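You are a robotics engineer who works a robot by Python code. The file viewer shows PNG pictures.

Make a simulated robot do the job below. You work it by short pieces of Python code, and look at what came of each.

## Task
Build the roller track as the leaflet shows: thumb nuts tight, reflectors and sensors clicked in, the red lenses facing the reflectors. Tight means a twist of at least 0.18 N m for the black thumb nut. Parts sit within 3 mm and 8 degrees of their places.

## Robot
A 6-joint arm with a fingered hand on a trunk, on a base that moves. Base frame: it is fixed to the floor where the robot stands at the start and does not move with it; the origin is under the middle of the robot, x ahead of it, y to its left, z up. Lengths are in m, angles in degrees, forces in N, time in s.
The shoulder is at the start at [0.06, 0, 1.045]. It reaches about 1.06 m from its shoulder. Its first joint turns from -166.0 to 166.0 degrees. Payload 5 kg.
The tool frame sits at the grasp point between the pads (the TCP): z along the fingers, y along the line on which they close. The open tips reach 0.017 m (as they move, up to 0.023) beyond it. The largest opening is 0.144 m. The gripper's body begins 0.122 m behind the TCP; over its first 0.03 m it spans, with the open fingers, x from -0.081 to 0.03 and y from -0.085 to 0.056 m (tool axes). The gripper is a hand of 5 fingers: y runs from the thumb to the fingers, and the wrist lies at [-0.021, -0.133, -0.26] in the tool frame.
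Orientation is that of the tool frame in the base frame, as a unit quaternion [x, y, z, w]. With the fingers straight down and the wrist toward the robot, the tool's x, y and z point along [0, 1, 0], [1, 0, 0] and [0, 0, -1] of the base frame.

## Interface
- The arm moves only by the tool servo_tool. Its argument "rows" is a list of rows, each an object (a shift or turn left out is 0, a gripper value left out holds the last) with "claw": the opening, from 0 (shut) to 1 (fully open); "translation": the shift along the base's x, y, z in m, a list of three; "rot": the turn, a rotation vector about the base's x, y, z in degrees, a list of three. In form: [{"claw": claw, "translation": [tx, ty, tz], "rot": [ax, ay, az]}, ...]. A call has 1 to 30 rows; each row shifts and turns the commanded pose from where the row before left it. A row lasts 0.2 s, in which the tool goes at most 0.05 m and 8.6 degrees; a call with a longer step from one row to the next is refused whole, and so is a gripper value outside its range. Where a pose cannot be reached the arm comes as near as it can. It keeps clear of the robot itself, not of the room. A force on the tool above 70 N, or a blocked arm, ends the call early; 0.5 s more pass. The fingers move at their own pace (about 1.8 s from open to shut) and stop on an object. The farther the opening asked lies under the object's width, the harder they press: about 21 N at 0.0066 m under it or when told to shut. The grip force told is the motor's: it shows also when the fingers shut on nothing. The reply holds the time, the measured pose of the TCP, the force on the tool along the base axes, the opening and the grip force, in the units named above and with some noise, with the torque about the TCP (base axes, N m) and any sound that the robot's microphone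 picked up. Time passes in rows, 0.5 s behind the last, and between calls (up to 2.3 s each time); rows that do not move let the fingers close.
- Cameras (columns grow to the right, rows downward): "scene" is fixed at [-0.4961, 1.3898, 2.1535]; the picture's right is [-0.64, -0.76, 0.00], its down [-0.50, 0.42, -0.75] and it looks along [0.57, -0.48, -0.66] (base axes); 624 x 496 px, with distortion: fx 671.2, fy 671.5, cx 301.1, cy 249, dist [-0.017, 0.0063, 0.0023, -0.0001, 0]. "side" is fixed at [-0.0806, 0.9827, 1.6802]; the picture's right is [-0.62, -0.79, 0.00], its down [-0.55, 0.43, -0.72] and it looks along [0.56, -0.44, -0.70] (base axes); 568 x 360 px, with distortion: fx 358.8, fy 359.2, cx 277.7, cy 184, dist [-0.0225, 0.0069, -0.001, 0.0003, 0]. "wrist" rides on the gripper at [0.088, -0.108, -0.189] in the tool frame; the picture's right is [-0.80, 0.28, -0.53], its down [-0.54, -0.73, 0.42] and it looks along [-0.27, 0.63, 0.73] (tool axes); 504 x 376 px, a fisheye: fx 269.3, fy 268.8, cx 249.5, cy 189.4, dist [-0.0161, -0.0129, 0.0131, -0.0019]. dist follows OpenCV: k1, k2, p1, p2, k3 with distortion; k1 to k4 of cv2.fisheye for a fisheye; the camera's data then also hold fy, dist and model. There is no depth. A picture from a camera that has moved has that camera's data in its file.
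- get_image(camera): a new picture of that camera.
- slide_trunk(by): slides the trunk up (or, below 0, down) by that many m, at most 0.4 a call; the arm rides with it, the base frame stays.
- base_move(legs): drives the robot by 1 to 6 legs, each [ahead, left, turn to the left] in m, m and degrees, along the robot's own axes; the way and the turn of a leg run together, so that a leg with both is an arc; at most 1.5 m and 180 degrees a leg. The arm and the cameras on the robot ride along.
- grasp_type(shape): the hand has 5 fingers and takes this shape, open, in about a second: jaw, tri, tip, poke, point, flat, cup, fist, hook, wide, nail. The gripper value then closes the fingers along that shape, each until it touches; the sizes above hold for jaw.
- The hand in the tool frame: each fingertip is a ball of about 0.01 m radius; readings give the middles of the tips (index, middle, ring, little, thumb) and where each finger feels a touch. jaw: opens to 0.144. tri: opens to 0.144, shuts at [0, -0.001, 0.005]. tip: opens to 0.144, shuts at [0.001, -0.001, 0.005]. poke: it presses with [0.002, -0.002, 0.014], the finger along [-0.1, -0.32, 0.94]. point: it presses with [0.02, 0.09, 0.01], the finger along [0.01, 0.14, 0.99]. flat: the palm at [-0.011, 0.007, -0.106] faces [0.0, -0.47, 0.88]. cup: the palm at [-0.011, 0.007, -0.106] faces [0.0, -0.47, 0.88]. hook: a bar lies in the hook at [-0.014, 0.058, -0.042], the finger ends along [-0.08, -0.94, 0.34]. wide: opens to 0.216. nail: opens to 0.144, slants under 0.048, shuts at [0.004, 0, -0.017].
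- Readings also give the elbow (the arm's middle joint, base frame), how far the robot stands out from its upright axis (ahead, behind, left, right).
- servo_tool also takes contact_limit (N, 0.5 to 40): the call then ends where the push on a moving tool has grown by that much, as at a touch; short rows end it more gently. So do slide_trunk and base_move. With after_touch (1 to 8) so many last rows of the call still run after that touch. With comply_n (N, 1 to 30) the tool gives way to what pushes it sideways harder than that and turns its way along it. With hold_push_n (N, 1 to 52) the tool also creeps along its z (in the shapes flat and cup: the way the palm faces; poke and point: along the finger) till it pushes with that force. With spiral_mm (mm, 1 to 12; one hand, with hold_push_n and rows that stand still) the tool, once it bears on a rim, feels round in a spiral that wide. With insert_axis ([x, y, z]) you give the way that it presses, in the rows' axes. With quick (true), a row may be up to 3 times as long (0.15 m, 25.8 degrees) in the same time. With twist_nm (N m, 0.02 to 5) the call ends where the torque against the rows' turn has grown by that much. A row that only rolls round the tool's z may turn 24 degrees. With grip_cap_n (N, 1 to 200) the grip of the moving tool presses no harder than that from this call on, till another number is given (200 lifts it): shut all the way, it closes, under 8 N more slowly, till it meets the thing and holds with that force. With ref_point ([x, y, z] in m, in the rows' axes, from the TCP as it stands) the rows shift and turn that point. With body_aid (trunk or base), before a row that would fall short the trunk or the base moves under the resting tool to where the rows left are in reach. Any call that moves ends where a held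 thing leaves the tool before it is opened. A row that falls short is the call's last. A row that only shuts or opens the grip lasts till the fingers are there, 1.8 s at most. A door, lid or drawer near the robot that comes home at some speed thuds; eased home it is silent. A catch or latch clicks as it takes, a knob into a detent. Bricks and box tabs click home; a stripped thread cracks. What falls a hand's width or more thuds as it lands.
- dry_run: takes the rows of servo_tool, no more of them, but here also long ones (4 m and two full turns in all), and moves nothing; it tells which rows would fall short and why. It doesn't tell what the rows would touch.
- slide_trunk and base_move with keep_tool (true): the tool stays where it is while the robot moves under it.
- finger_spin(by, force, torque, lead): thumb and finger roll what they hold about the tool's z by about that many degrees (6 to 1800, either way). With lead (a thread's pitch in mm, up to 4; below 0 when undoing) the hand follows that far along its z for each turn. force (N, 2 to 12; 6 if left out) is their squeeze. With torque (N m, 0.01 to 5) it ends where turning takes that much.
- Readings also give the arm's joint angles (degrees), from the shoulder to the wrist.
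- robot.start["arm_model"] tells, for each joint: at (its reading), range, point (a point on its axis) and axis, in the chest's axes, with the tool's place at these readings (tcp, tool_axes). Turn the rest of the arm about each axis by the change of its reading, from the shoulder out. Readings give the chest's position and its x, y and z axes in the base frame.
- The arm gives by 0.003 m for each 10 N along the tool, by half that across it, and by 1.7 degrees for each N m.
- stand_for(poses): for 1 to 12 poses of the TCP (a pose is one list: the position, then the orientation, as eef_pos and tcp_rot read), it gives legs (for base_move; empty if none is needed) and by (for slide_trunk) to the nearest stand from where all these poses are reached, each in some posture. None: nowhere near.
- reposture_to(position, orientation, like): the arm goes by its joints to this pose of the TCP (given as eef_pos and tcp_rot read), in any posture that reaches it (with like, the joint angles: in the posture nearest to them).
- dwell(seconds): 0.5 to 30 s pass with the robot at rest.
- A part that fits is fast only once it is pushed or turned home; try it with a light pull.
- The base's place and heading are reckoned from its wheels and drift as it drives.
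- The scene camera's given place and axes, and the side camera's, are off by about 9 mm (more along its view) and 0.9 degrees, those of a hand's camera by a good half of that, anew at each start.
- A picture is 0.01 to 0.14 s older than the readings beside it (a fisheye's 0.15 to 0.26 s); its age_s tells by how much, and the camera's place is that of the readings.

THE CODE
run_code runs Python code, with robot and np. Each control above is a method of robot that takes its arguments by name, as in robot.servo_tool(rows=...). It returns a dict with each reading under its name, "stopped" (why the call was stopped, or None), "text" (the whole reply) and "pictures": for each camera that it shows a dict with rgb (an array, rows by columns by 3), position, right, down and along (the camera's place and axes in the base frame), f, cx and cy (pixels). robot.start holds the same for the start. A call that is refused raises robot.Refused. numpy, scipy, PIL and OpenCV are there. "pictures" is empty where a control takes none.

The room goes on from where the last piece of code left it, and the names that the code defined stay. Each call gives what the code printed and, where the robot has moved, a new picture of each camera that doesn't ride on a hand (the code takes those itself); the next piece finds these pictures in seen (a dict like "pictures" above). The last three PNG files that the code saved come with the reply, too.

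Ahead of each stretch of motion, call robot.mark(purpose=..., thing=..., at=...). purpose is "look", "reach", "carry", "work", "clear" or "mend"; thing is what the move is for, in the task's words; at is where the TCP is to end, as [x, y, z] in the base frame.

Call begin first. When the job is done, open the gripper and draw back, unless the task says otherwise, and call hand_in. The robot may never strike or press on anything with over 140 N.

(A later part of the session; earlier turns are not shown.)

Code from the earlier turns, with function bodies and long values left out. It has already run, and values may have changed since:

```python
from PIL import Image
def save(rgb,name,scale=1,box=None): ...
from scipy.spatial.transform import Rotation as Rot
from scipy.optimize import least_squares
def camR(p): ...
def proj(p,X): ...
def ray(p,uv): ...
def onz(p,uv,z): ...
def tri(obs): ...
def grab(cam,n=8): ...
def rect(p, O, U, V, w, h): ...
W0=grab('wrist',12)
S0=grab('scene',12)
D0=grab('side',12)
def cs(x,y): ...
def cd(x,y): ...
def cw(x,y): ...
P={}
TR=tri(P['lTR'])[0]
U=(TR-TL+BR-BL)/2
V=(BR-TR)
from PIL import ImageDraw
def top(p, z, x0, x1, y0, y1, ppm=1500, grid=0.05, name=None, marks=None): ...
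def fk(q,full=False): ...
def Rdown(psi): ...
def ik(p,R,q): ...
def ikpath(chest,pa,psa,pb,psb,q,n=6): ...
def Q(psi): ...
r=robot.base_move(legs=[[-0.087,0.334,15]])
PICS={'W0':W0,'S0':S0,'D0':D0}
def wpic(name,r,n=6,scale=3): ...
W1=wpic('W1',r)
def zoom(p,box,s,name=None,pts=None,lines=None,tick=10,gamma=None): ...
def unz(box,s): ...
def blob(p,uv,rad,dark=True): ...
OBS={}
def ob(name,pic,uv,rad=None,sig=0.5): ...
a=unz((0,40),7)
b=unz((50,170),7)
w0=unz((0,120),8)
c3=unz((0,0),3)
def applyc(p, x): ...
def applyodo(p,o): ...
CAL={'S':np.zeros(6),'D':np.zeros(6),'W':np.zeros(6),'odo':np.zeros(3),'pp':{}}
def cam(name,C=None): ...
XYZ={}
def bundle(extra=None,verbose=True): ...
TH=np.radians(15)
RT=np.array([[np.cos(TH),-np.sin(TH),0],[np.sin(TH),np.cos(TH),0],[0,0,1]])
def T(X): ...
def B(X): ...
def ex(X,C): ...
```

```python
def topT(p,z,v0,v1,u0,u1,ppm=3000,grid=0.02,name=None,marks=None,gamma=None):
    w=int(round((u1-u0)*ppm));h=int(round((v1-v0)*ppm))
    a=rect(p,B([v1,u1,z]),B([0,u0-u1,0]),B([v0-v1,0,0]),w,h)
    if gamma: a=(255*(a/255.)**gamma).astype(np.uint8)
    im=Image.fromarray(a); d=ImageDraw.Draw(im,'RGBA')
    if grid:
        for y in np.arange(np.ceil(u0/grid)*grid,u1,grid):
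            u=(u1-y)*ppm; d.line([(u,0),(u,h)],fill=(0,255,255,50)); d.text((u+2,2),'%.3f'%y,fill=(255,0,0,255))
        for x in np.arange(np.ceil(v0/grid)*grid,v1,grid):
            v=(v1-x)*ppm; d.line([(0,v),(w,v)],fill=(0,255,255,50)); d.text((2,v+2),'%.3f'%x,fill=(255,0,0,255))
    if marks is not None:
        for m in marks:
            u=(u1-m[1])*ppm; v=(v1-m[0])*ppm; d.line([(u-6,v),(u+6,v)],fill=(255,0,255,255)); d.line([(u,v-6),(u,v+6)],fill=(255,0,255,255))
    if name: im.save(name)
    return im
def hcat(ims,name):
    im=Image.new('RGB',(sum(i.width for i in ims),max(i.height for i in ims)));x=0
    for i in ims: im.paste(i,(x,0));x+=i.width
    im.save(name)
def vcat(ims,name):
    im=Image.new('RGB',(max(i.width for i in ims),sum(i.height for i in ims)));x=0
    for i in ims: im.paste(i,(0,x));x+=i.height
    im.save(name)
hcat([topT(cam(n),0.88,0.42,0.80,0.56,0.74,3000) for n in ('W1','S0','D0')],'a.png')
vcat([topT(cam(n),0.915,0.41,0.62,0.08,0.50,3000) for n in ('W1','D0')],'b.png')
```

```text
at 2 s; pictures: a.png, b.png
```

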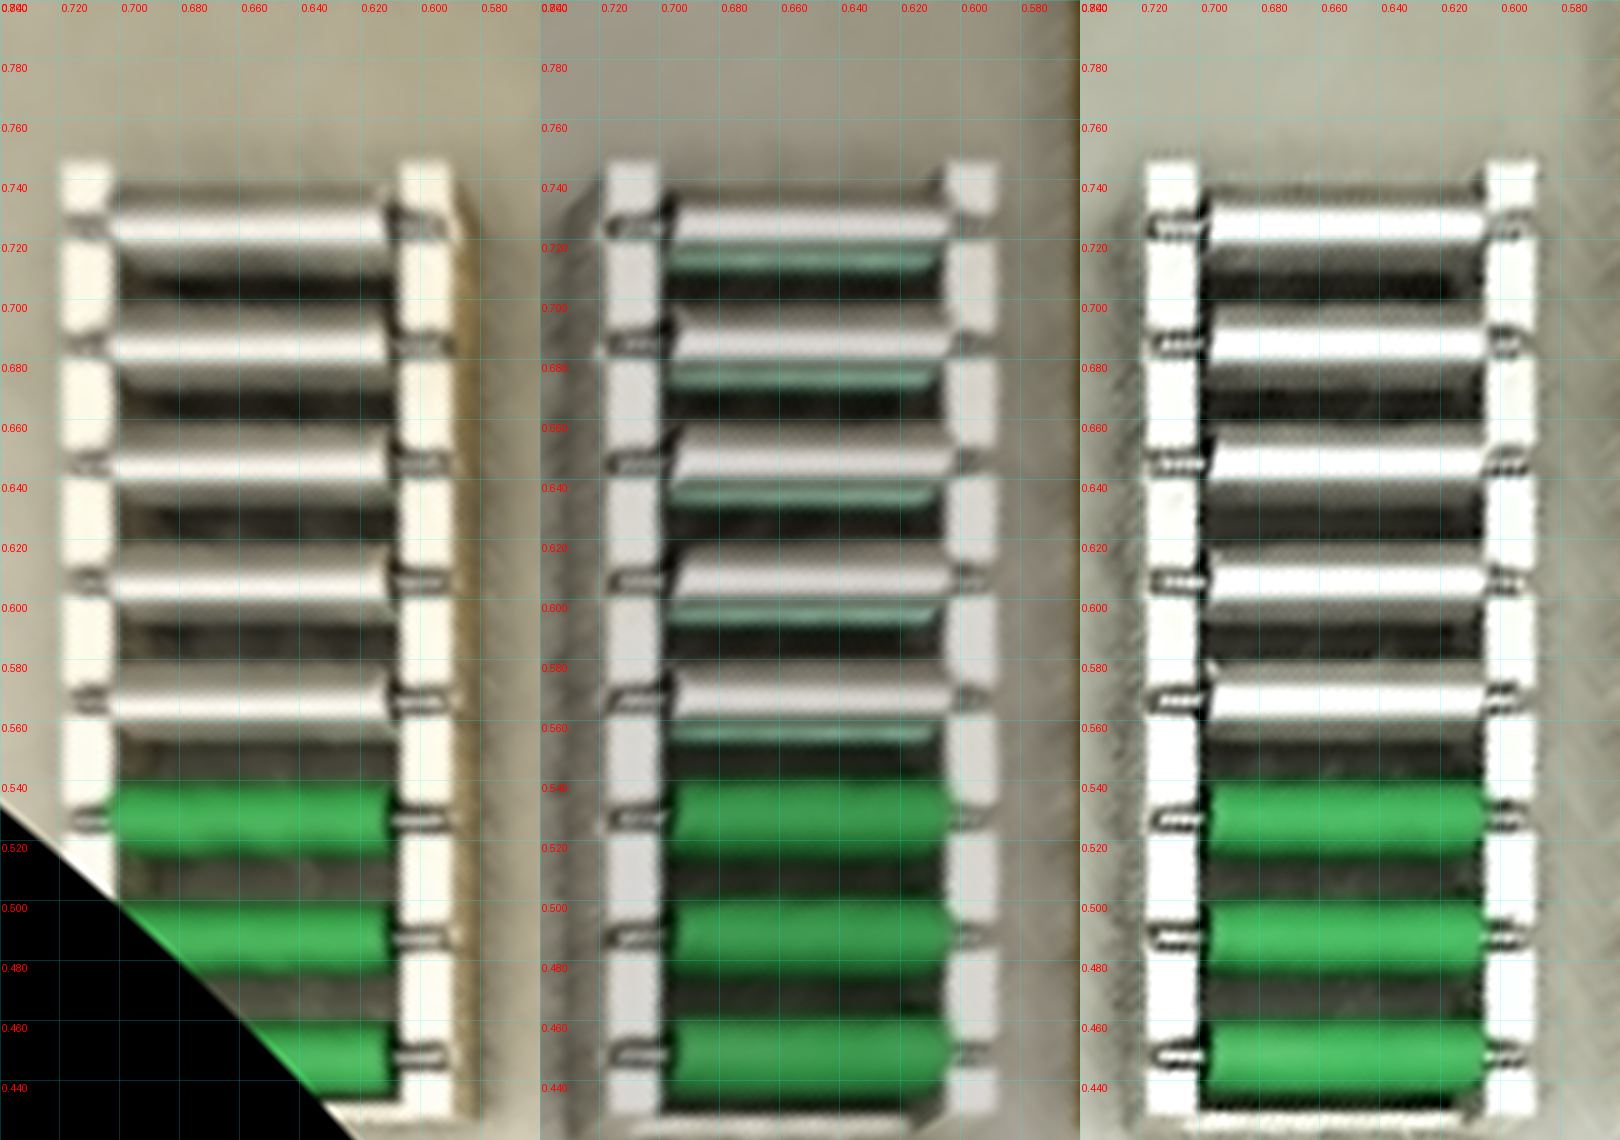

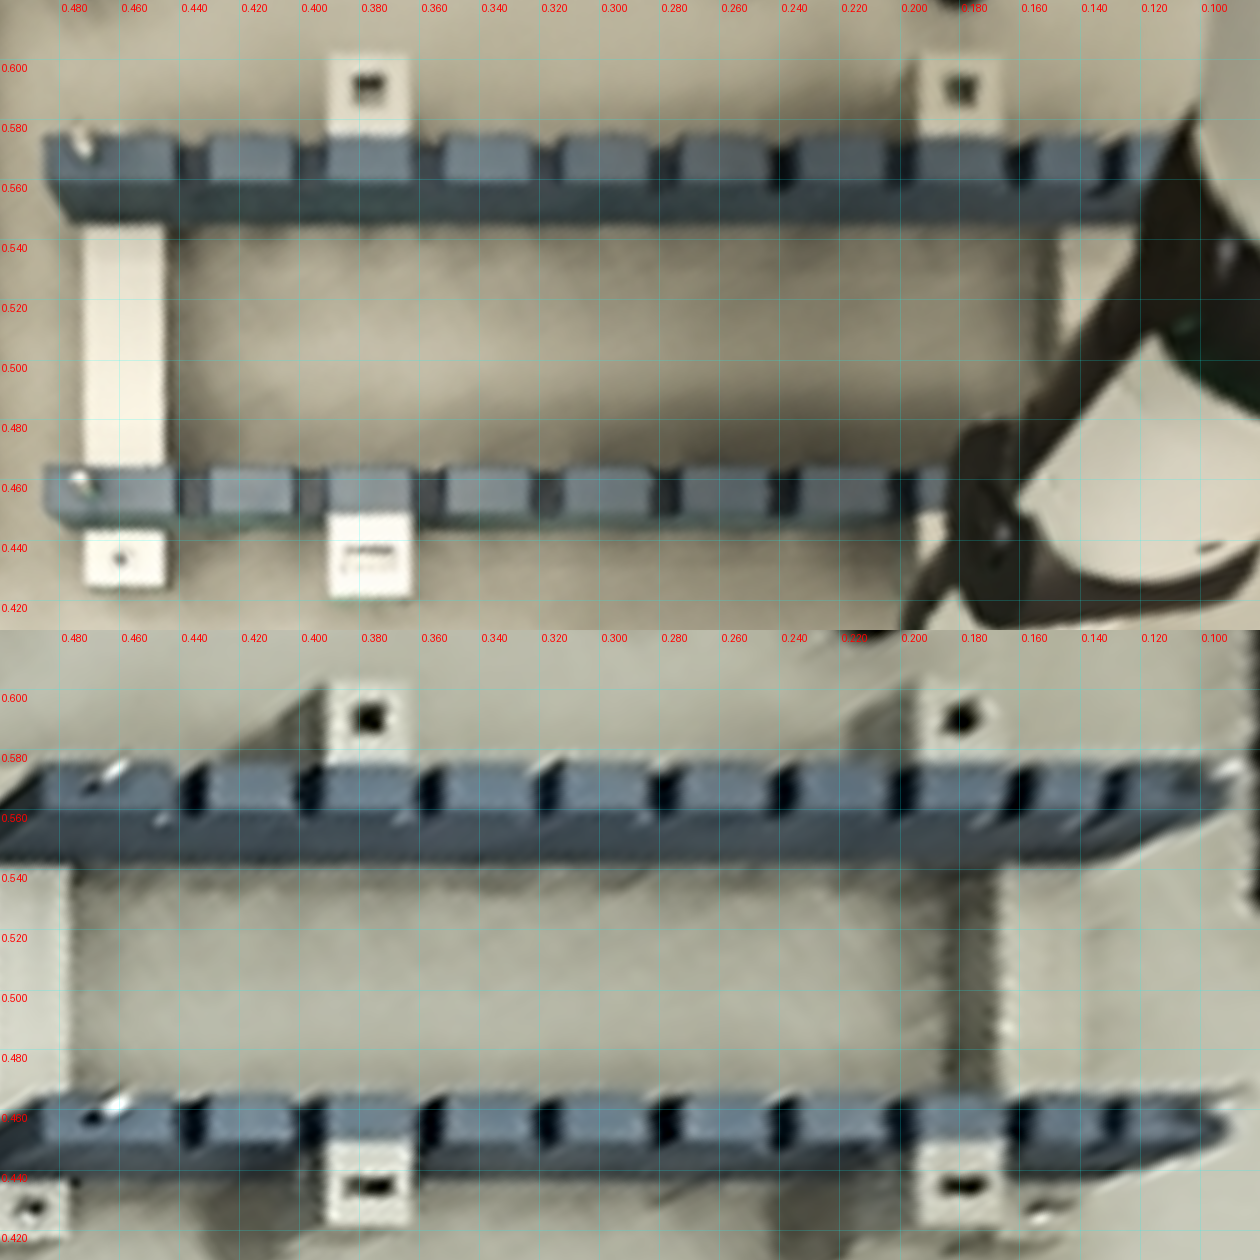

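```python
from scipy.spatial.transform import Slerp
LAST={'r':r}
def call(fn,**k):
    r=getattr(robot,fn)(**k); LAST['r']=r; return r
def pose():
    r=LAST['r']; return np.array(r['eef_pos']),Rot.from_quat(r['tcp_rot'])
def RD(psiT): return Rot.from_matrix(Rdown(psiT+15))
def st(r=None,tips=False):
    r=r or LAST['r']; p=np.array(r['eef_pos']); M=RT.T@Rot.from_quat(r['tcp_rot']).as_matrix()
    print('t',r['t'],'T',T(p),'psi %.2f'%np.degrees(np.arctan2(M[1,1],M[0,1])),'zax',np.round(np.degrees(M[:2,2]),2),'F',np.round(T(r['contact_force']),1),'M',np.round(T(r['torque']),3),'w',r['grip_width'],'gf',r['grasp_force'],'stop',r['stopped'])
    known=('t:','eef_pos','tcp_rot','contact_force','torque','grip_width','grasp_force','shape','fingertips','joint angles','elbow','trunk travel','robot x','stands out','chest')
    for l in r['text'].split('\n'):
        if not l.startswith(known): print('    |',l)
    if tips: print('    tips',r['fingertips'],'q',r['joint angles'])
def plan(wps,vmax=0.045,wmax=8.0,blend=0.04,acc=0.3,start=None):
    # wps: list of (pos in table axes, Rot or None); returns list of (pos base, Rot, s)
    p0,R0=start or pose()
    Ps=[p0];Rs=[R0]
    for p,R in wps: Ps.append(B(p)); Rs.append(Rs[-1] if R is None else R)
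    Ps=np.array(Ps); n=len(Ps)-1
    L=np.linalg.norm(np.diff(Ps,axis=0),axis=1)
    sl=Slerp(np.arange(n+1),Rot.concatenate(Rs))
    ss=np.linspace(0,n,400*n+1); pts=np.array([np.interp(ss,np.arange(n+1),Ps[:,k]) for k in range(3)]).T
    for i in range(1,n):
        if L[i-1]<1e-6 or L[i]<1e-6: continue
        bb=blend[i-1] if hasattr(blend,'__len__') else blend
        d=min(bb,L[i-1]*.5,L[i]*.5)
        if d<=0: continue
        s0=i-d/L[i-1]; s1=i+d/L[i]; A=Ps[i]+(Ps[i-1]-Ps[i])*d/L[i-1]; C=Ps[i]+(Ps[i+1]-Ps[i])*d/L[i]
        m=(ss>=s0)&(ss<=s1); t=np.where(ss[m]<i,.5*(ss[m]-s0)/(i-s0),.5+.5*(ss[m]-i)/(s1-i))[:,None]
        pts[m]=(1-t)**2*A+2*t*(1-t)*Ps[i]+t*t*C
    rr=sl(ss); dang=np.degrees((rr[1:]*rr[:-1].inv()).magnitude()); dl=np.linalg.norm(np.diff(pts,axis=0),axis=1)
    vm=np.array(vmax)[np.minimum(ss[:-1].astype(int),n-1)] if hasattr(vmax,'__len__') else vmax
    cost=np.maximum(np.maximum(dl/vm,dang/wmax),1e-7); c=np.r_[0,np.cumsum(cost)]
    N=max(1,int(np.ceil(c[-1])))
    while True:
        k=np.arange(N); w=np.minimum(1,np.minimum((k+1)*acc,(N-k)*acc))
        if w.sum()>=c[-1]: break
        N+=1
    cc=np.cumsum(w)/w.sum()*c[-1]; s=np.interp(cc,c,ss); s[-1]=n
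    return [(np.array([np.interp(x,ss,pts[:,k]) for k in range(3)]),sl([x])[0],x) for x in s],p0,R0
def mkrows(wps,claw=None,claw_from=0,**k):
    pl,p,R=plan(wps,**k); rows=[]
    for pp,RR,s in pl:
        row={'translation':[float(x) for x in pp-p],'rot':[float(x) for x in np.degrees((RR*R.inv()).as_rotvec())]}
        if claw is not None and s>=claw_from: row['claw']=float(claw)
        rows.append(row); p,R=pp,RR
    return rows
def go(wps,claw=None,claw_from=0,opts={},still=0,show=True,**k):
    rows=mkrows(wps,claw,claw_from,**k)+[{'translation':[0,0,0]}]*still
    for i in range(0,len(rows),30):
        r=call('servo_tool',rows=rows[i:i+30],**opts)
        if r['stopped']: break
    if show: st(r)
    return r
def mark(purpose,thing,pT): robot.mark(purpose=purpose,thing=thing,at=[round(float(x),4) for x in B(pT)])
def CL(w): return w/0.144
mark('reach','green roller',[0.448,0.656,0.89])
r=call('grasp_type',shape='tri'); st(tips=True)
rows=mkrows([([0.448,0.656,1.02],RD(0))],claw=CL(0.026))
print(len(rows),robot.dry_run(rows=rows)['text'])
r=go([([0.448,0.656,1.02],RD(0))],claw=CL(0.026)); st(tips=True)
W2=wpic('W2',r)
```

```text
t 3.2 T [0.4793 0.2919 1.1806] psi -0.30 zax [-0.11 -0.23] F [-0.2 -0.1 -0.3] M [-0.017  0.015  0.02 ] w 0.142 gf 0.0 stop None
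    tips [[0.0116, 0.0812, 0.005], [-0.0122, 0.0819, 0.0062], [-0.0352, -0.0101, -0.0757], [-0.0522, -0.0131, -0.0812], [-0.0001, -0.0831, 0.0029]] q [12.0, -18.0, 0.0, 106.8, -8.9, 64.6, -32.2]
12 every row is in reach
fingertips at the last pose, as now bent (base frame): [[0.338, 0.781, 1.016], [0.345, 0.757, 1.014], [0.262, 0.711, 1.096], [0.264, 0.695, 1.101], [0.183, 0.727, 1.017]]
t 6.7 T [0.4486 0.6555 1.0194] psi 0.11 zax [ 0.16 -0.02] F [-0.2  0.1 -0.1] M [ 0.012 -0.034  0.   ] w 0.0247 gf 0.0 stop None
    | joints allow a turn about the tool's z of: [130.0, -30.0]
t 6.7 T [0.4486 0.6555 1.0194] psi 0.11 zax [ 0.16 -0.02] F [-0.2  0.1 -0.1] M [ 0.012 -0.034  0.   ] w 0.0247 gf 0.0 stop None
    | joints allow a turn about the tool's z of: [130.0, -30.0]
    tips [[0.0121, 0.0236, 0.0058], [-0.0122, 0.0225, 0.0061], [-0.0355, -0.0096, -0.0795], [-0.0517, -0.0106, -0.0879], [0.0001, -0.0235, 0.005]] q [-44.5, -2.9, 0.0, 115.3, -50.2, 52.7, 51.2]
at 7 s; pictures: scene, side, W2.png
```

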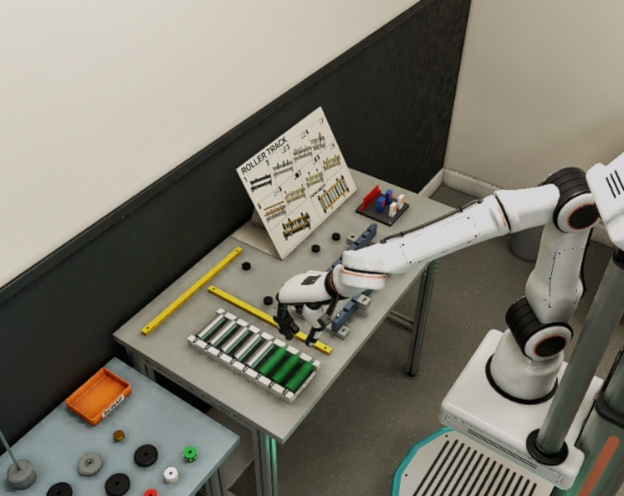

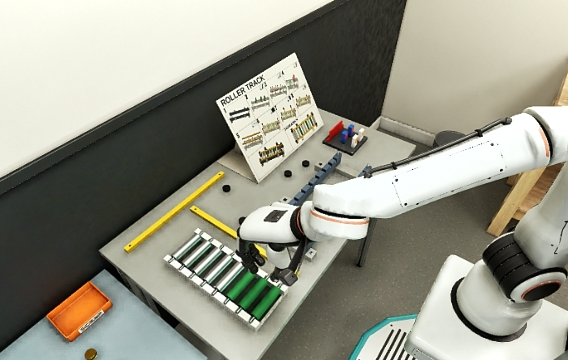

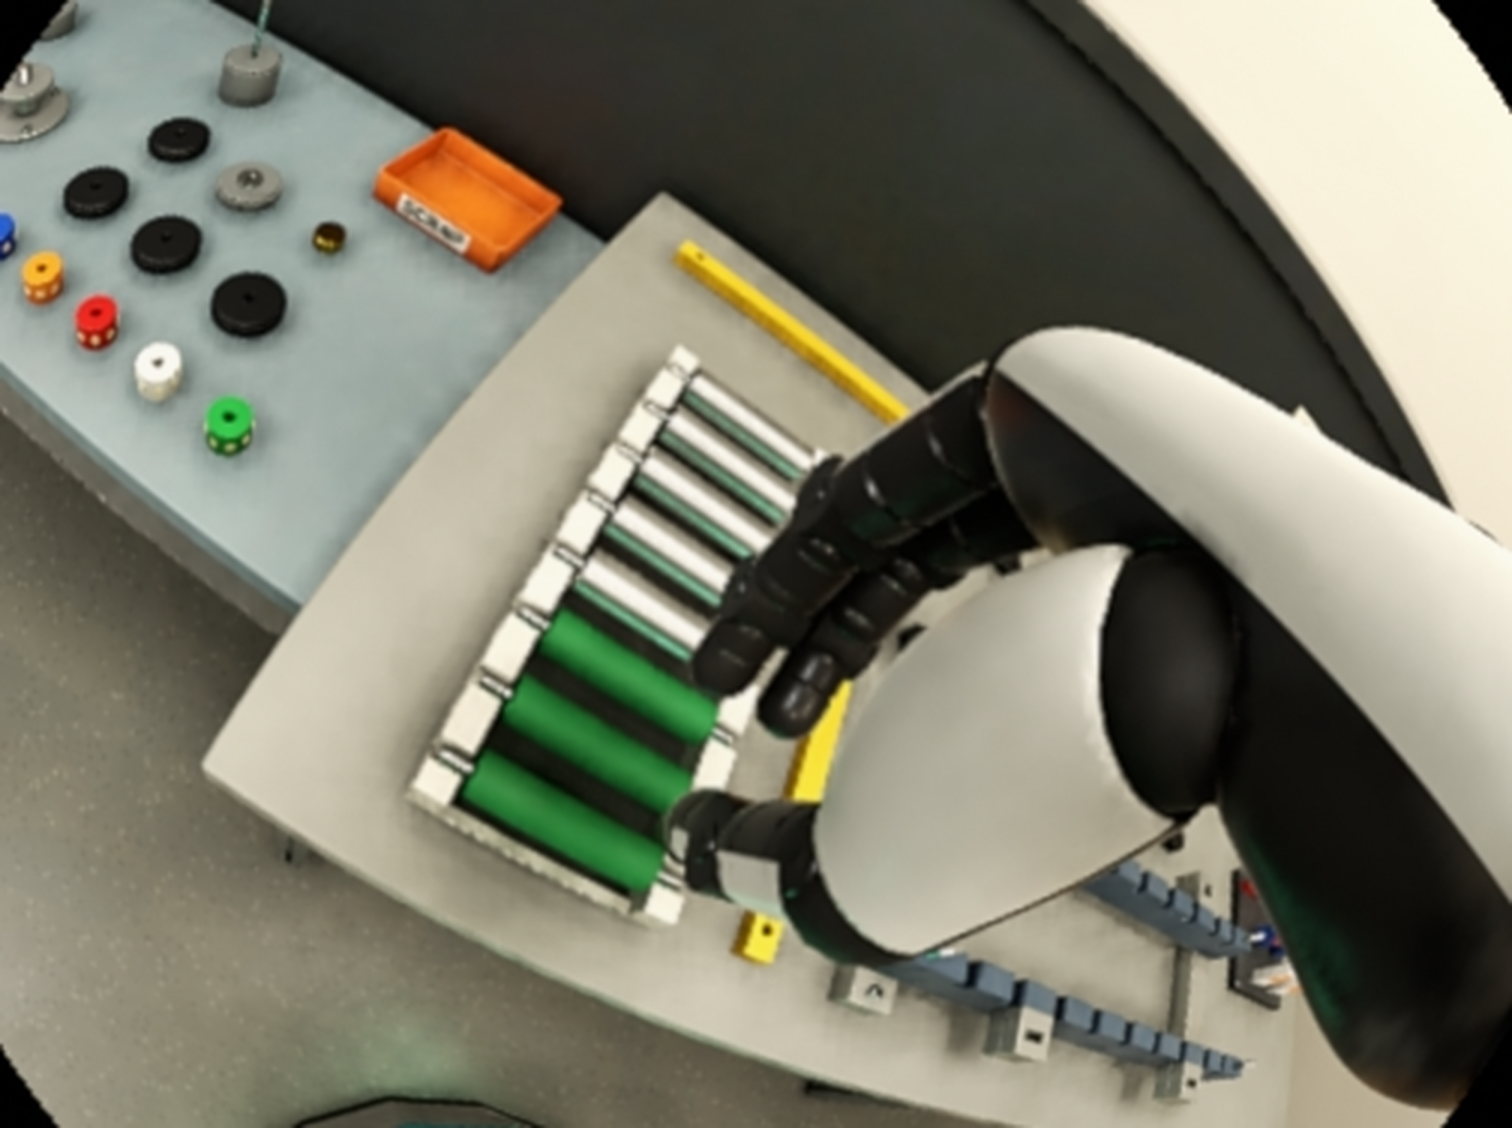

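```python
def tipsW(p): return p['tcp']+Rot.from_quat(p['quat']).apply(p['tips'])
zoom(cam('W2'),(120,170,300,330),8,'a.png',pts=list(tipsW(W2))+[XYZ['B2']])
zoom(cam('W2'),(190,50,320,170),8,'b.png',pts=[XYZ['A1'],XYZ['tabFL']])
zoom(cam('W2'),(270,270,440,376),8,'c.png',pts=[XYZ[k] for k in ['sq2','stNR','stFR','stNL']])
```

```text
at 7 s; pictures: a.png, b.png, c.png
```

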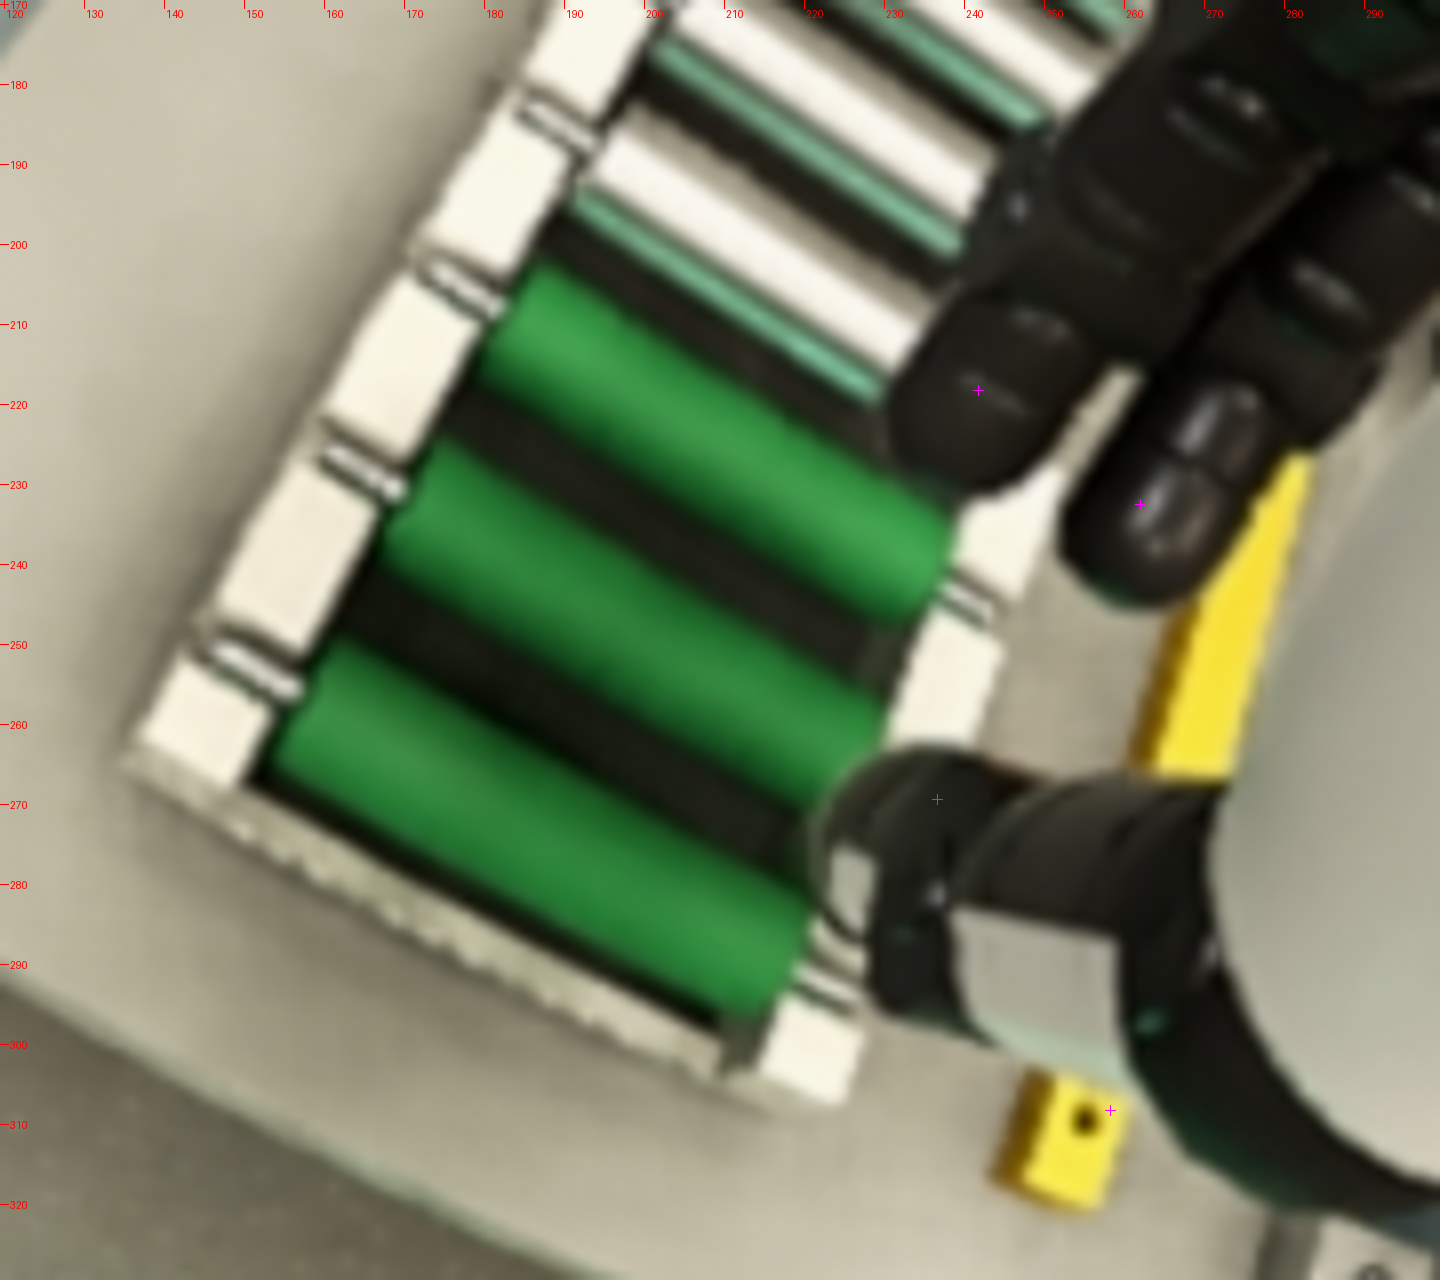

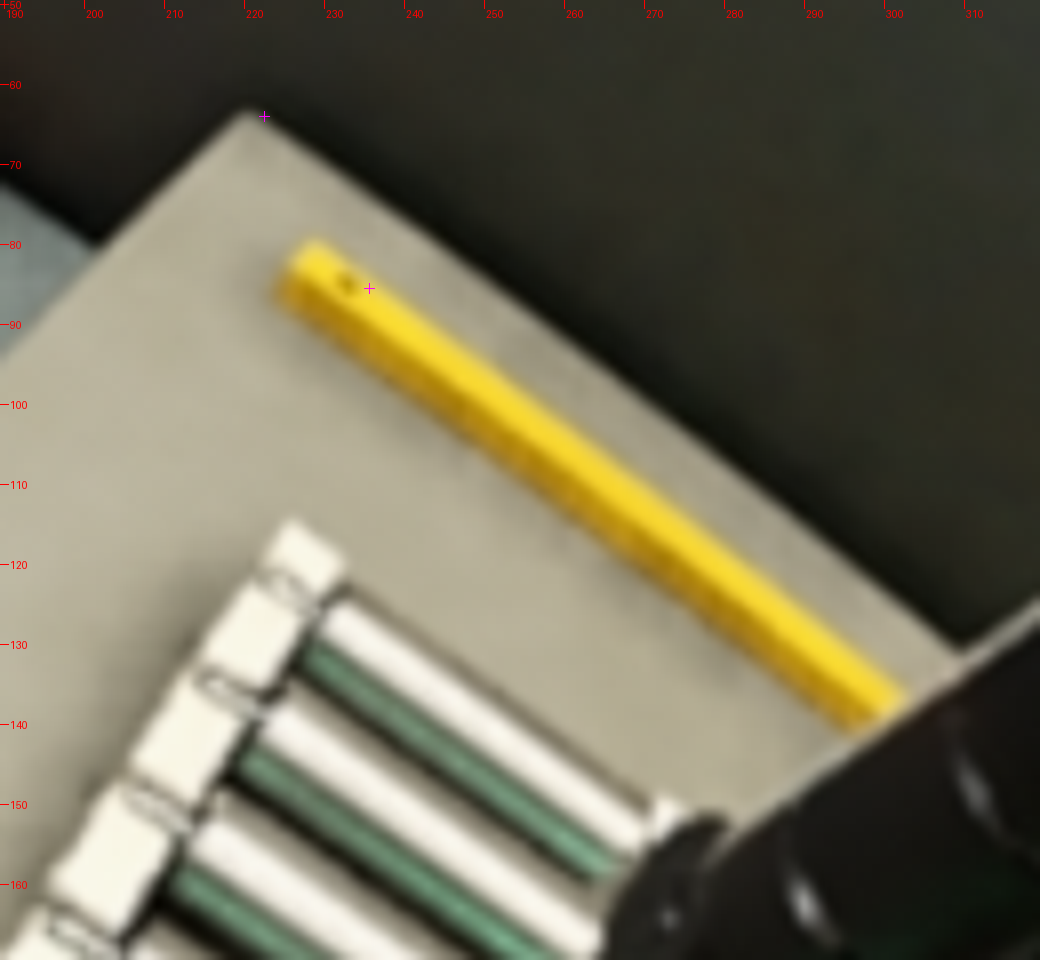

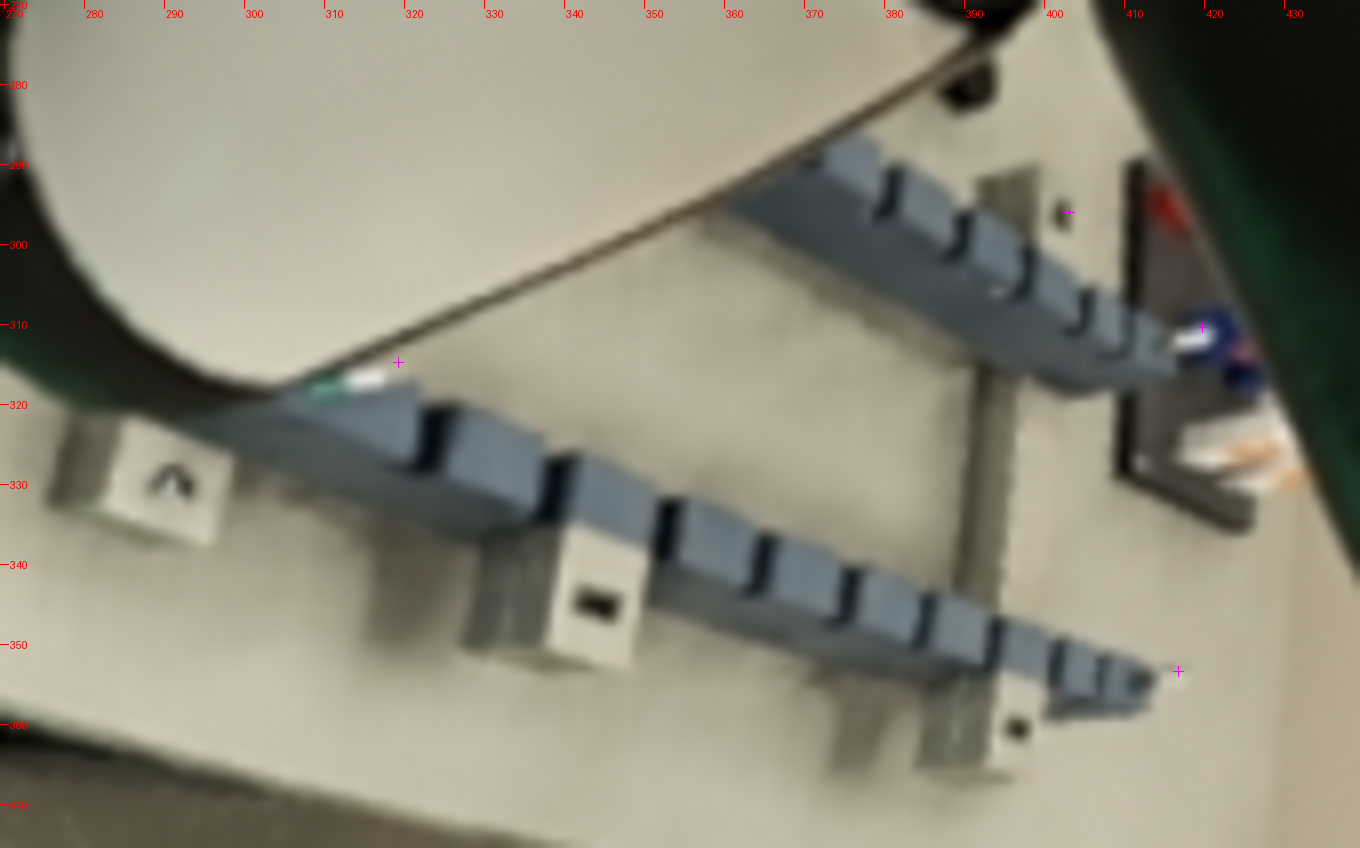

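```python
a2=unz((120,170),8); b2=unz((190,50),8); c2=unz((270,270),8)
ob('B2','W2',a2(1085,1120),3);ob('A1','W2',b2(347,284),1.8);ob('tabFL','W2',b2(246,106),sig=.8)
ob('sq2','W2',c2(1062,214),2.5);ob('stNL','W2',c2(380,379),sig=.7);ob('stFR','W2',c2(1206,337),sig=.7);ob('stNR','W2',c2(1183,681),sig=.8)
ob('sl1','W2',c2(597,605),4);ob('sl2','W2',c2(1017,727),2.5)
ob('sl1','S0',cs(1055,839),3);ob('sl1','D0',cd(964,735),3.2);ob('sl2','S0',cs(1203,670),2.8);ob('sl2','D0',cd(1094,575),2.8)
ob('sl1','W1',b(412,775),sig=.8)
ob('tabNL','W2',c3(202,768),sig=.8);ob('tabNL','S0',cs(731,1400),sig=.8)
# rack top corners
ob('rNL','W2',a2(137,738));ob('rNL','S0',cs(762,1237),sig=.8);ob('rNL','D0',cd(663,1150),sig=.8)
ob('rNR','W2',a2(843,1105));ob('rNR','S0',cs(883,1091),sig=.8);ob('rNR','D0',cd(793,988),sig=.8);ob('rNR','W1',a(102,1241))
ob('rFL','W2',b2(290,517));ob('rFL','S0',cs(349,993),sig=.8);ob('rFL','D0',cd(294,873),sig=.8);ob('rFL','W1',a(492,305))
ob('rFR','S0',cs(484,873),sig=.8);ob('rFR','D0',cd(432,752),sig=.8);ob('rFR','W1',a(751,489))
ob('gb','W2',c3(228,416),2.5);ob('gb','S0',np.array([190,452.]),sig=1.5)
del OBS['gb']
def ex(X,C):
    out=[]
    for grp in (['A1','A2','B1','B2'],['nut1','nut2','nut3','nut4'],['stNL','stFL','stNR','stFR'],['sq1','sq2','sl1','sl2'],['tabR','tabFL','tabNL'],['rNL','rNR','rFL','rFR']):
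        z=np.array([X[k][2] for k in grp]); out+=list(z-z.mean())
    L=[np.linalg.norm(X[a]-X[b]) for a,b in (('A1','A2'),('B1','B2'),('stNL','stNR'),('stFL','stFR'))]
    out+=list(np.array(L)-np.mean(L))
    return np.array(out)/0.0003
bundle(ex)
print(np.linalg.norm(XYZ['A1']-XYZ['A2']))
zoom(cam('W2'),(200,190,300,310),10,'a.png',pts=list(tipsW(W2)),gamma=0.55)
topT(cam('W2'),XYZ['rNL'][2]-0.003,0.41,0.62,0.57,0.74,5000,grid=0.01,name='b.png')
```

```text
S [  3.8 -10.4 -23.2] [ 0.44 -0.    0.39]
D [  2.1  -0.1 -13.8] [ 0.15  0.11 -0.06]
W [-0.7  0.3  4.5] [-0.25  0.25  0.6 ]
W sd [2.8 2.8 4.5] [0.13 0.1  0.09] odo [-0.0032 -0.0012  0.0031] cost 27.571764594788295
A1 [0.6404 0.9486 0.8623] T [0.8641 0.7505 0.8623] sd [4.1 3.3 4. ] {}
A2 [0.7361 0.5943 0.8624] T [0.8649 0.3835 0.8624] sd [4.3 3.2 4. ] {}
B1 [0.6484 0.736  0.8624] T [0.8168 0.5431 0.8624] sd [4.  3.2 4. ] {}
B2 [0.2952 0.6369 0.8625] T [0.45   0.5388 0.8625] sd [3.8 3.  4. ] {}
nut4 [0.6707 0.6093 0.8565] T [0.8056 0.4149 0.8565] sd [4.2 3.2 4. ] {}
nut3 [0.5217 0.6448 0.8565] T [0.6708 0.4878 0.8565] sd [4.  3.1 4. ] {}
nut2 [0.601  0.4059 0.8565] T [0.6856 0.2365 0.8565] sd [4.1 3.2 4. ] {}
nut1 [0.6024 0.3236 0.8565] T [0.6657 0.1566 0.8565] sd [4.1 3.2 4. ] {}
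sq1 [0.4757 0.5201 0.9092] T [0.5941 0.3793 0.9092] sd [3.9 3.  4. ] {}
sq2 [0.5279 0.3281 0.9091] T [0.5948 0.1803 0.9091] sd [4.  3.1 4. ] {}
lTR [0.8849 0.1467 1.1142] T [ 0.8927 -0.0873  1.1142] sd [5.2 3.8 4.5] {}
lBR [0.7415 0.1073 0.8534] T [ 0.744  -0.0882  0.8534] sd [5.1 3.8 5.3] {'D0': (-0.7, -0.4), 'W0': (-0.3, 0.8)}
lTL [0.7763 0.5504 1.1124] T [0.8923 0.3307 1.1124] sd [5.2 3.5 4.5] {}
lBL [0.6292 0.5104 0.8546] T [0.7398 0.3301 0.8546] sd [5.2 3.5 5.6] {}
tabR [ 0.4315 -0.0812  0.8474] T [ 0.3958 -0.1901  0.8474] sd [4.6 3.6 4.4] {}
tabFL [0.6917 1.0257 0.8474] T [0.9336 0.8118 0.8474] sd [4.8 3.6 4.4] {'S0': (-0.4, -0.5), 'W1': (-0.6, 0.5), 'W2': (-0.1, 0.9)}
stNL [0.3198 0.5753 0.9257] T [0.4578 0.4729 0.9257] sd [3.8 3.  4. ] {'W1': (-0.7, 0.0), 'S0': (0.1, -0.9)}
stFL [0.4277 0.605  0.9257] T [0.5697 0.4736 0.9257] sd [3.9 3.  4. ] {}
stFR [0.5264 0.2516 0.9258] T [0.5736 0.1068 0.9258] sd [4.2 3.2 4. ] {'S0': (-0.2, -0.6), 'D0': (-0.8, -1.1), 'W2': (-0.6, -0.2)}
stNR [0.4174 0.2216 0.9258] T [0.4605 0.1061 0.9258] sd [4.1 3.1 4. ] {'S0': (-0.0, -0.9), 'W2': (-0.6, -0.0)}
sl1 [0.3236 0.4774 0.9092] T [0.4361 0.3774 0.9092] sd [3.8 3.  4. ] {}
sl2 [0.377  0.2853 0.9092] T [0.4379 0.178  0.9092] sd [4.  3.2 4. ] {}
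tabNL [0.1652 0.8781 0.8474] T [0.3869 0.8054 0.8474] sd [3.8 3.1 4.4] {'S0': (0.5, -0.5)}
rNL [0.2249 0.8085 0.8748] T [0.4265 0.7227 0.8748] sd [3.8 2.9 4. ] {'D0': (0.1, 0.7)}
rNR [0.2615 0.6826 0.8748] T [0.4293 0.5916 0.8748] sd [3.8 3.  4. ] {'S0': (0.0, -0.6)}
rFL [0.5344 0.8944 0.8749] T [0.7477 0.7257 0.8749] sd [4.1 3.2 4. ] {}
rFR [0.5679 0.7687 0.8749] T [0.7475 0.5956 0.8749] sd [4.2 3.3 4. ] {'S0': (-0.6, -0.2)}
0.36699378716848186
at 7 s; pictures: a.png, b.png
```

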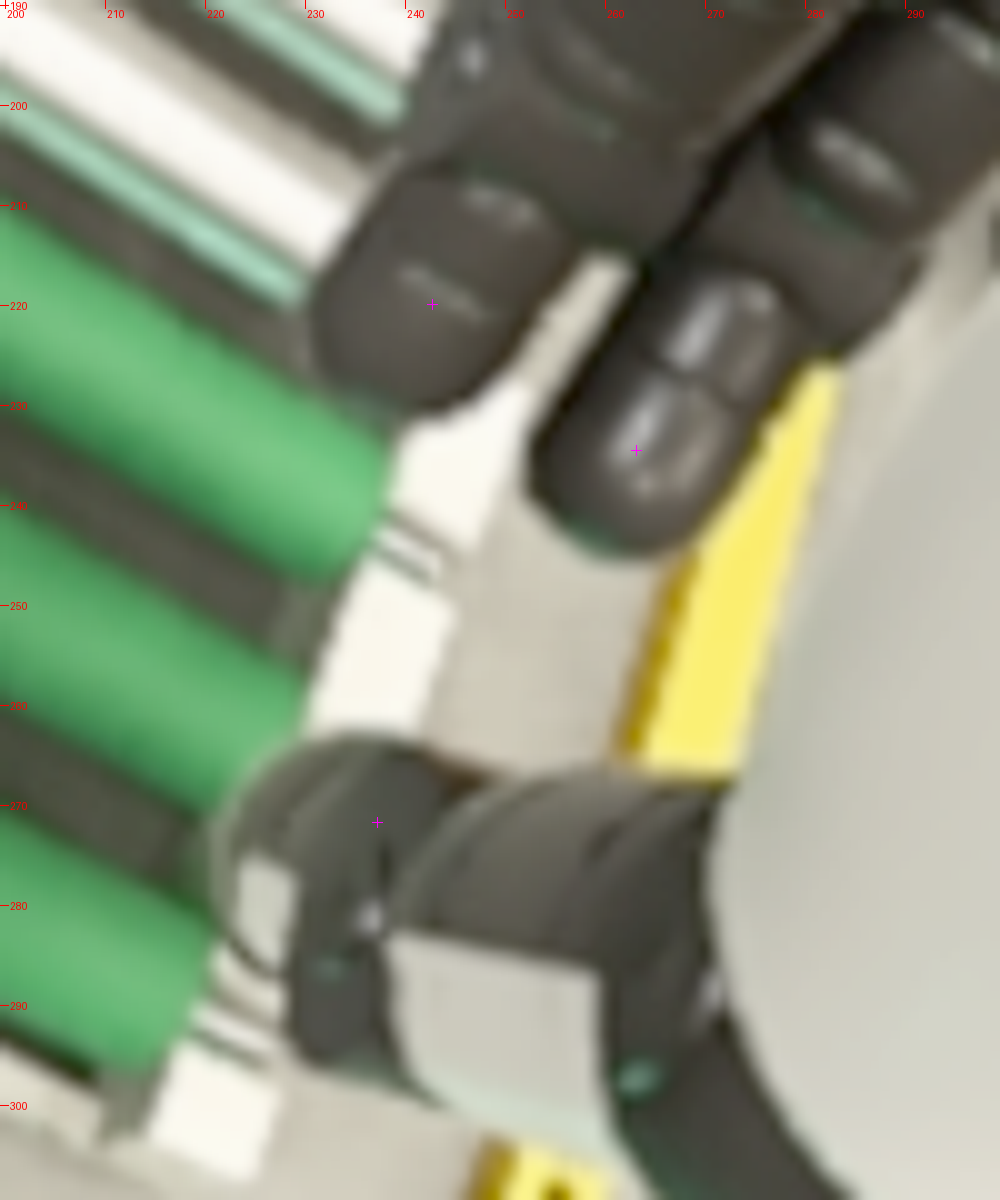

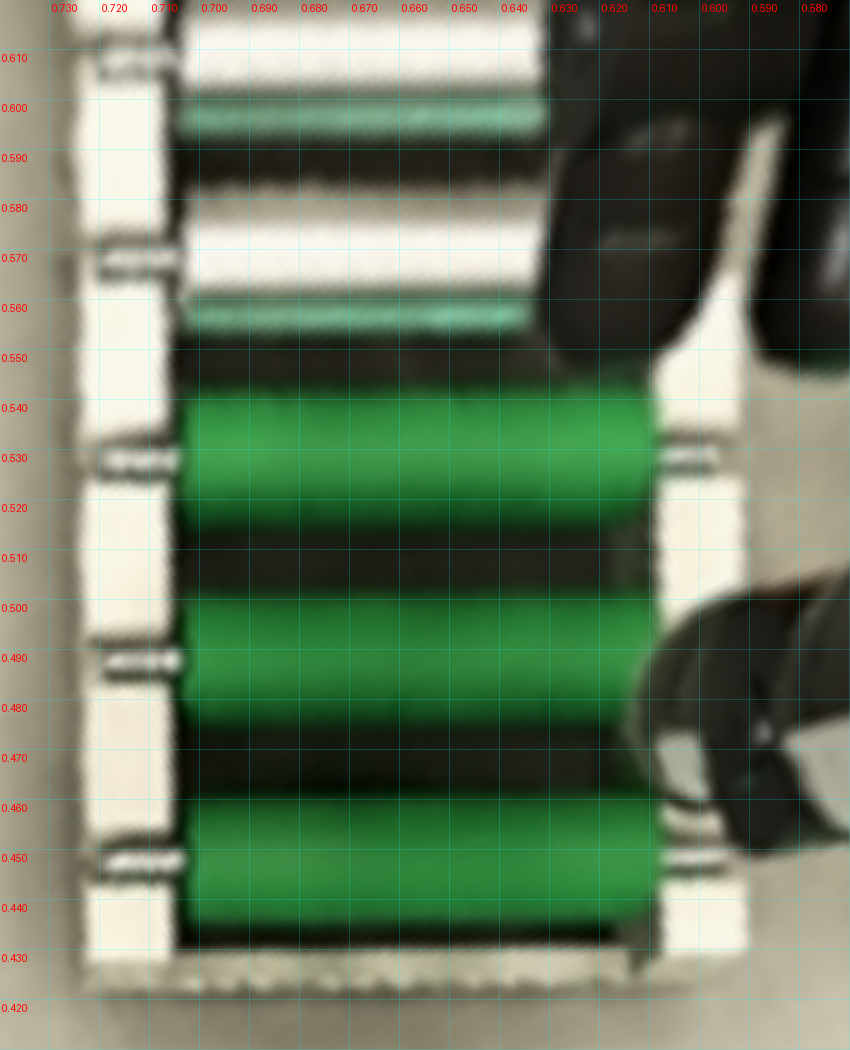

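```python
def circ(p,X,rad,n=40):
    d=np.array(X)-p['position']; d/=np.linalg.norm(d); e1=np.cross(d,[0.1,0.2,1]); e1/=np.linalg.norm(e1); e2=np.cross(d,e1)
    a=np.linspace(0,2*np.pi,n)[:,None]; return X+rad*(np.cos(a)*e1+np.sin(a)*e2)
i1=zoom(cam('W1'),(245,155,325,215),10,pts=list(tipsW(W1))[:3],lines=[circ(cam('W1'),X,0.01) for X in tipsW(W1)[:3]],gamma=0.7)
i2=zoom(cam('W2'),(215,195,295,255),10,pts=list(tipsW(W2))[:2],lines=[circ(cam('W2'),X,0.01) for X in tipsW(W2)[[0,1,4]]],gamma=0.7)
hcat([i1,i2],'a.png')
PICS['S2']=grab('scene');PICS['D2']=grab('side')
i1=zoom(cam('S2'),(265,295,345,355),10,lines=[circ(cam('S2'),X,0.01) for X in tipsW(W2)[[0,1,4]]],gamma=0.7)
i2=zoom(cam('D2'),(225,235,305,295),10,lines=[circ(cam('D2'),X,0.01) for X in tipsW(W2)[[0,1,4]]],gamma=0.7)
hcat([i1,i2],'b.png')
```

```text
at 7 s; pictures: a.png, b.png
```

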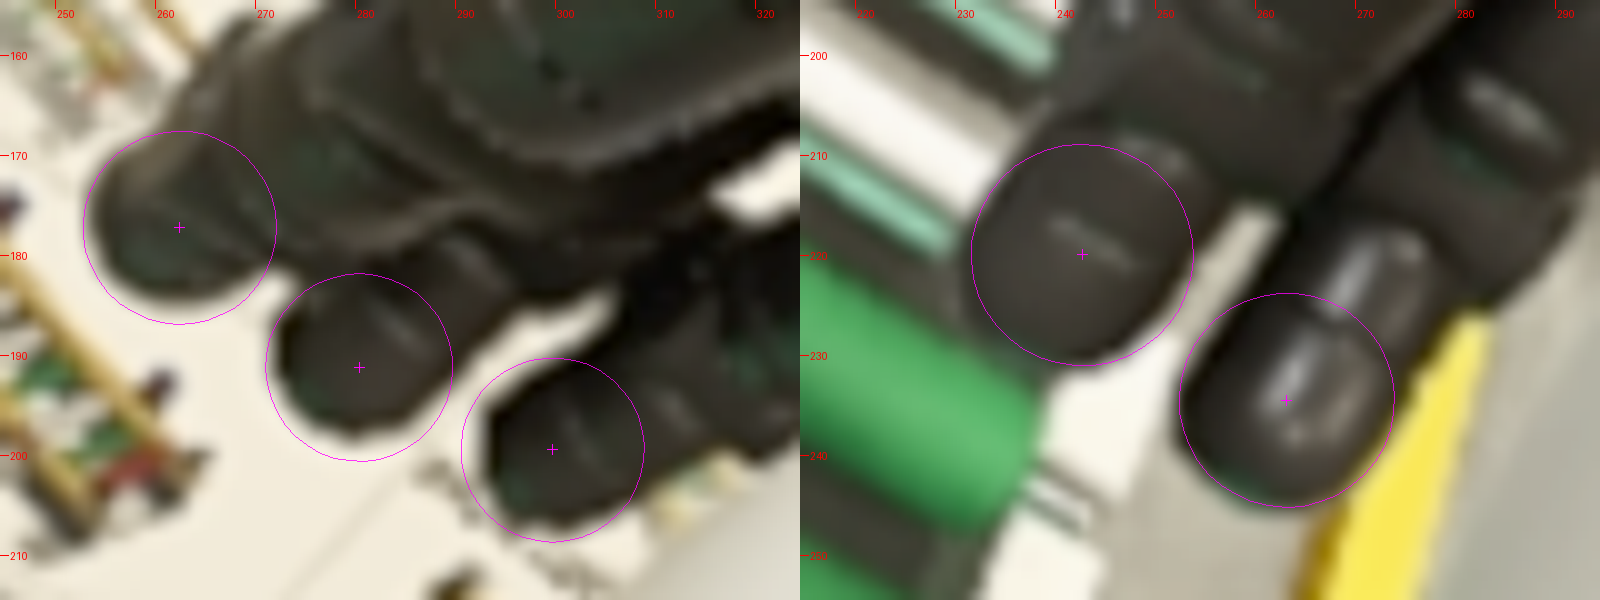

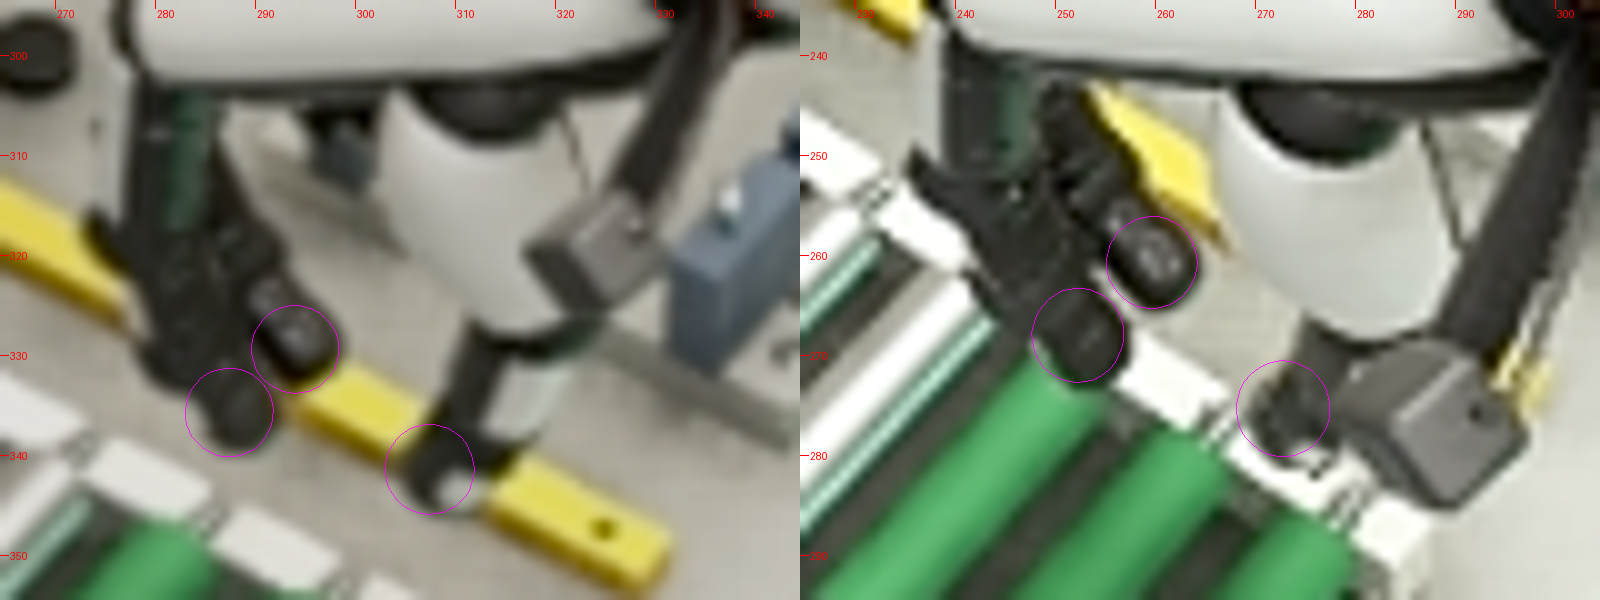

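```python
mark('reach','green roller',[0.4458,0.657,0.88])
r=go([([0.4458,0.657,0.908],RD(0.5))],claw=CL(0.025)); st(tips=True)
W3=wpic('W3',r)
def cyl(c,d,rad,L,p):
    # outline of a cylinder (table axes) as lines for zoom
    c=np.array(c,float);d=np.array(d,float);d/=np.linalg.norm(d); o=T(p['position'])
    n=np.cross(d,c-o);n/=np.linalg.norm(n); m=np.cross(d,n); a=np.linspace(0,2*np.pi,30)[:,None]
    return [B([c+s*rad*n-d*L/2,c+s*rad*n+d*L/2]) for s in (1,-1)]+[B(c+s*d*L/2+rad*(np.cos(a)*n+np.sin(a)*m)) for s in (1,-1)]
def dirT(deg): return np.array([np.cos(np.radians(deg)),np.sin(np.radians(deg)),0])
p=cam('W3'); L=[]
for i in range(3): L+=cyl(np.array([0.448,0.657,0.871])+dirT(.5)*0.04*i,dirT(90.5),0.012,0.09,p)
zoom(p,(130,130,320,320),7,'a.png',lines=L,pts=[XYZ['rNL'],XYZ['rNR']])
```

```text
t 8.4 T [0.4442 0.6567 0.9077] psi 0.53 zax [-0.09 -0.07] F [-0.3 -0.  -0.1] M [-0.041  0.001 -0.02 ] w 0.0248 gf 0.1 stop None
    | joints allow a turn about the tool's z of: [180.0, -20.0]
t 8.4 T [0.4442 0.6567 0.9077] psi 0.53 zax [-0.09 -0.07] F [-0.3 -0.  -0.1] M [-0.041  0.001 -0.02 ] w 0.0248 gf 0.1 stop None
    | joints allow a turn about the tool's z of: [180.0, -20.0]
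    tips [[0.0121, 0.0236, 0.0058], [-0.0119, 0.0214, 0.0061], [-0.0355, -0.0096, -0.0795], [-0.0517, -0.0106, -0.0879], [0.0001, -0.0235, 0.005]] q [-44.9, 4.7, 0.0, 123.7, -59.5, 38.8, 72.0]
at 8 s; pictures: scene, side, W3.png, a.png
```

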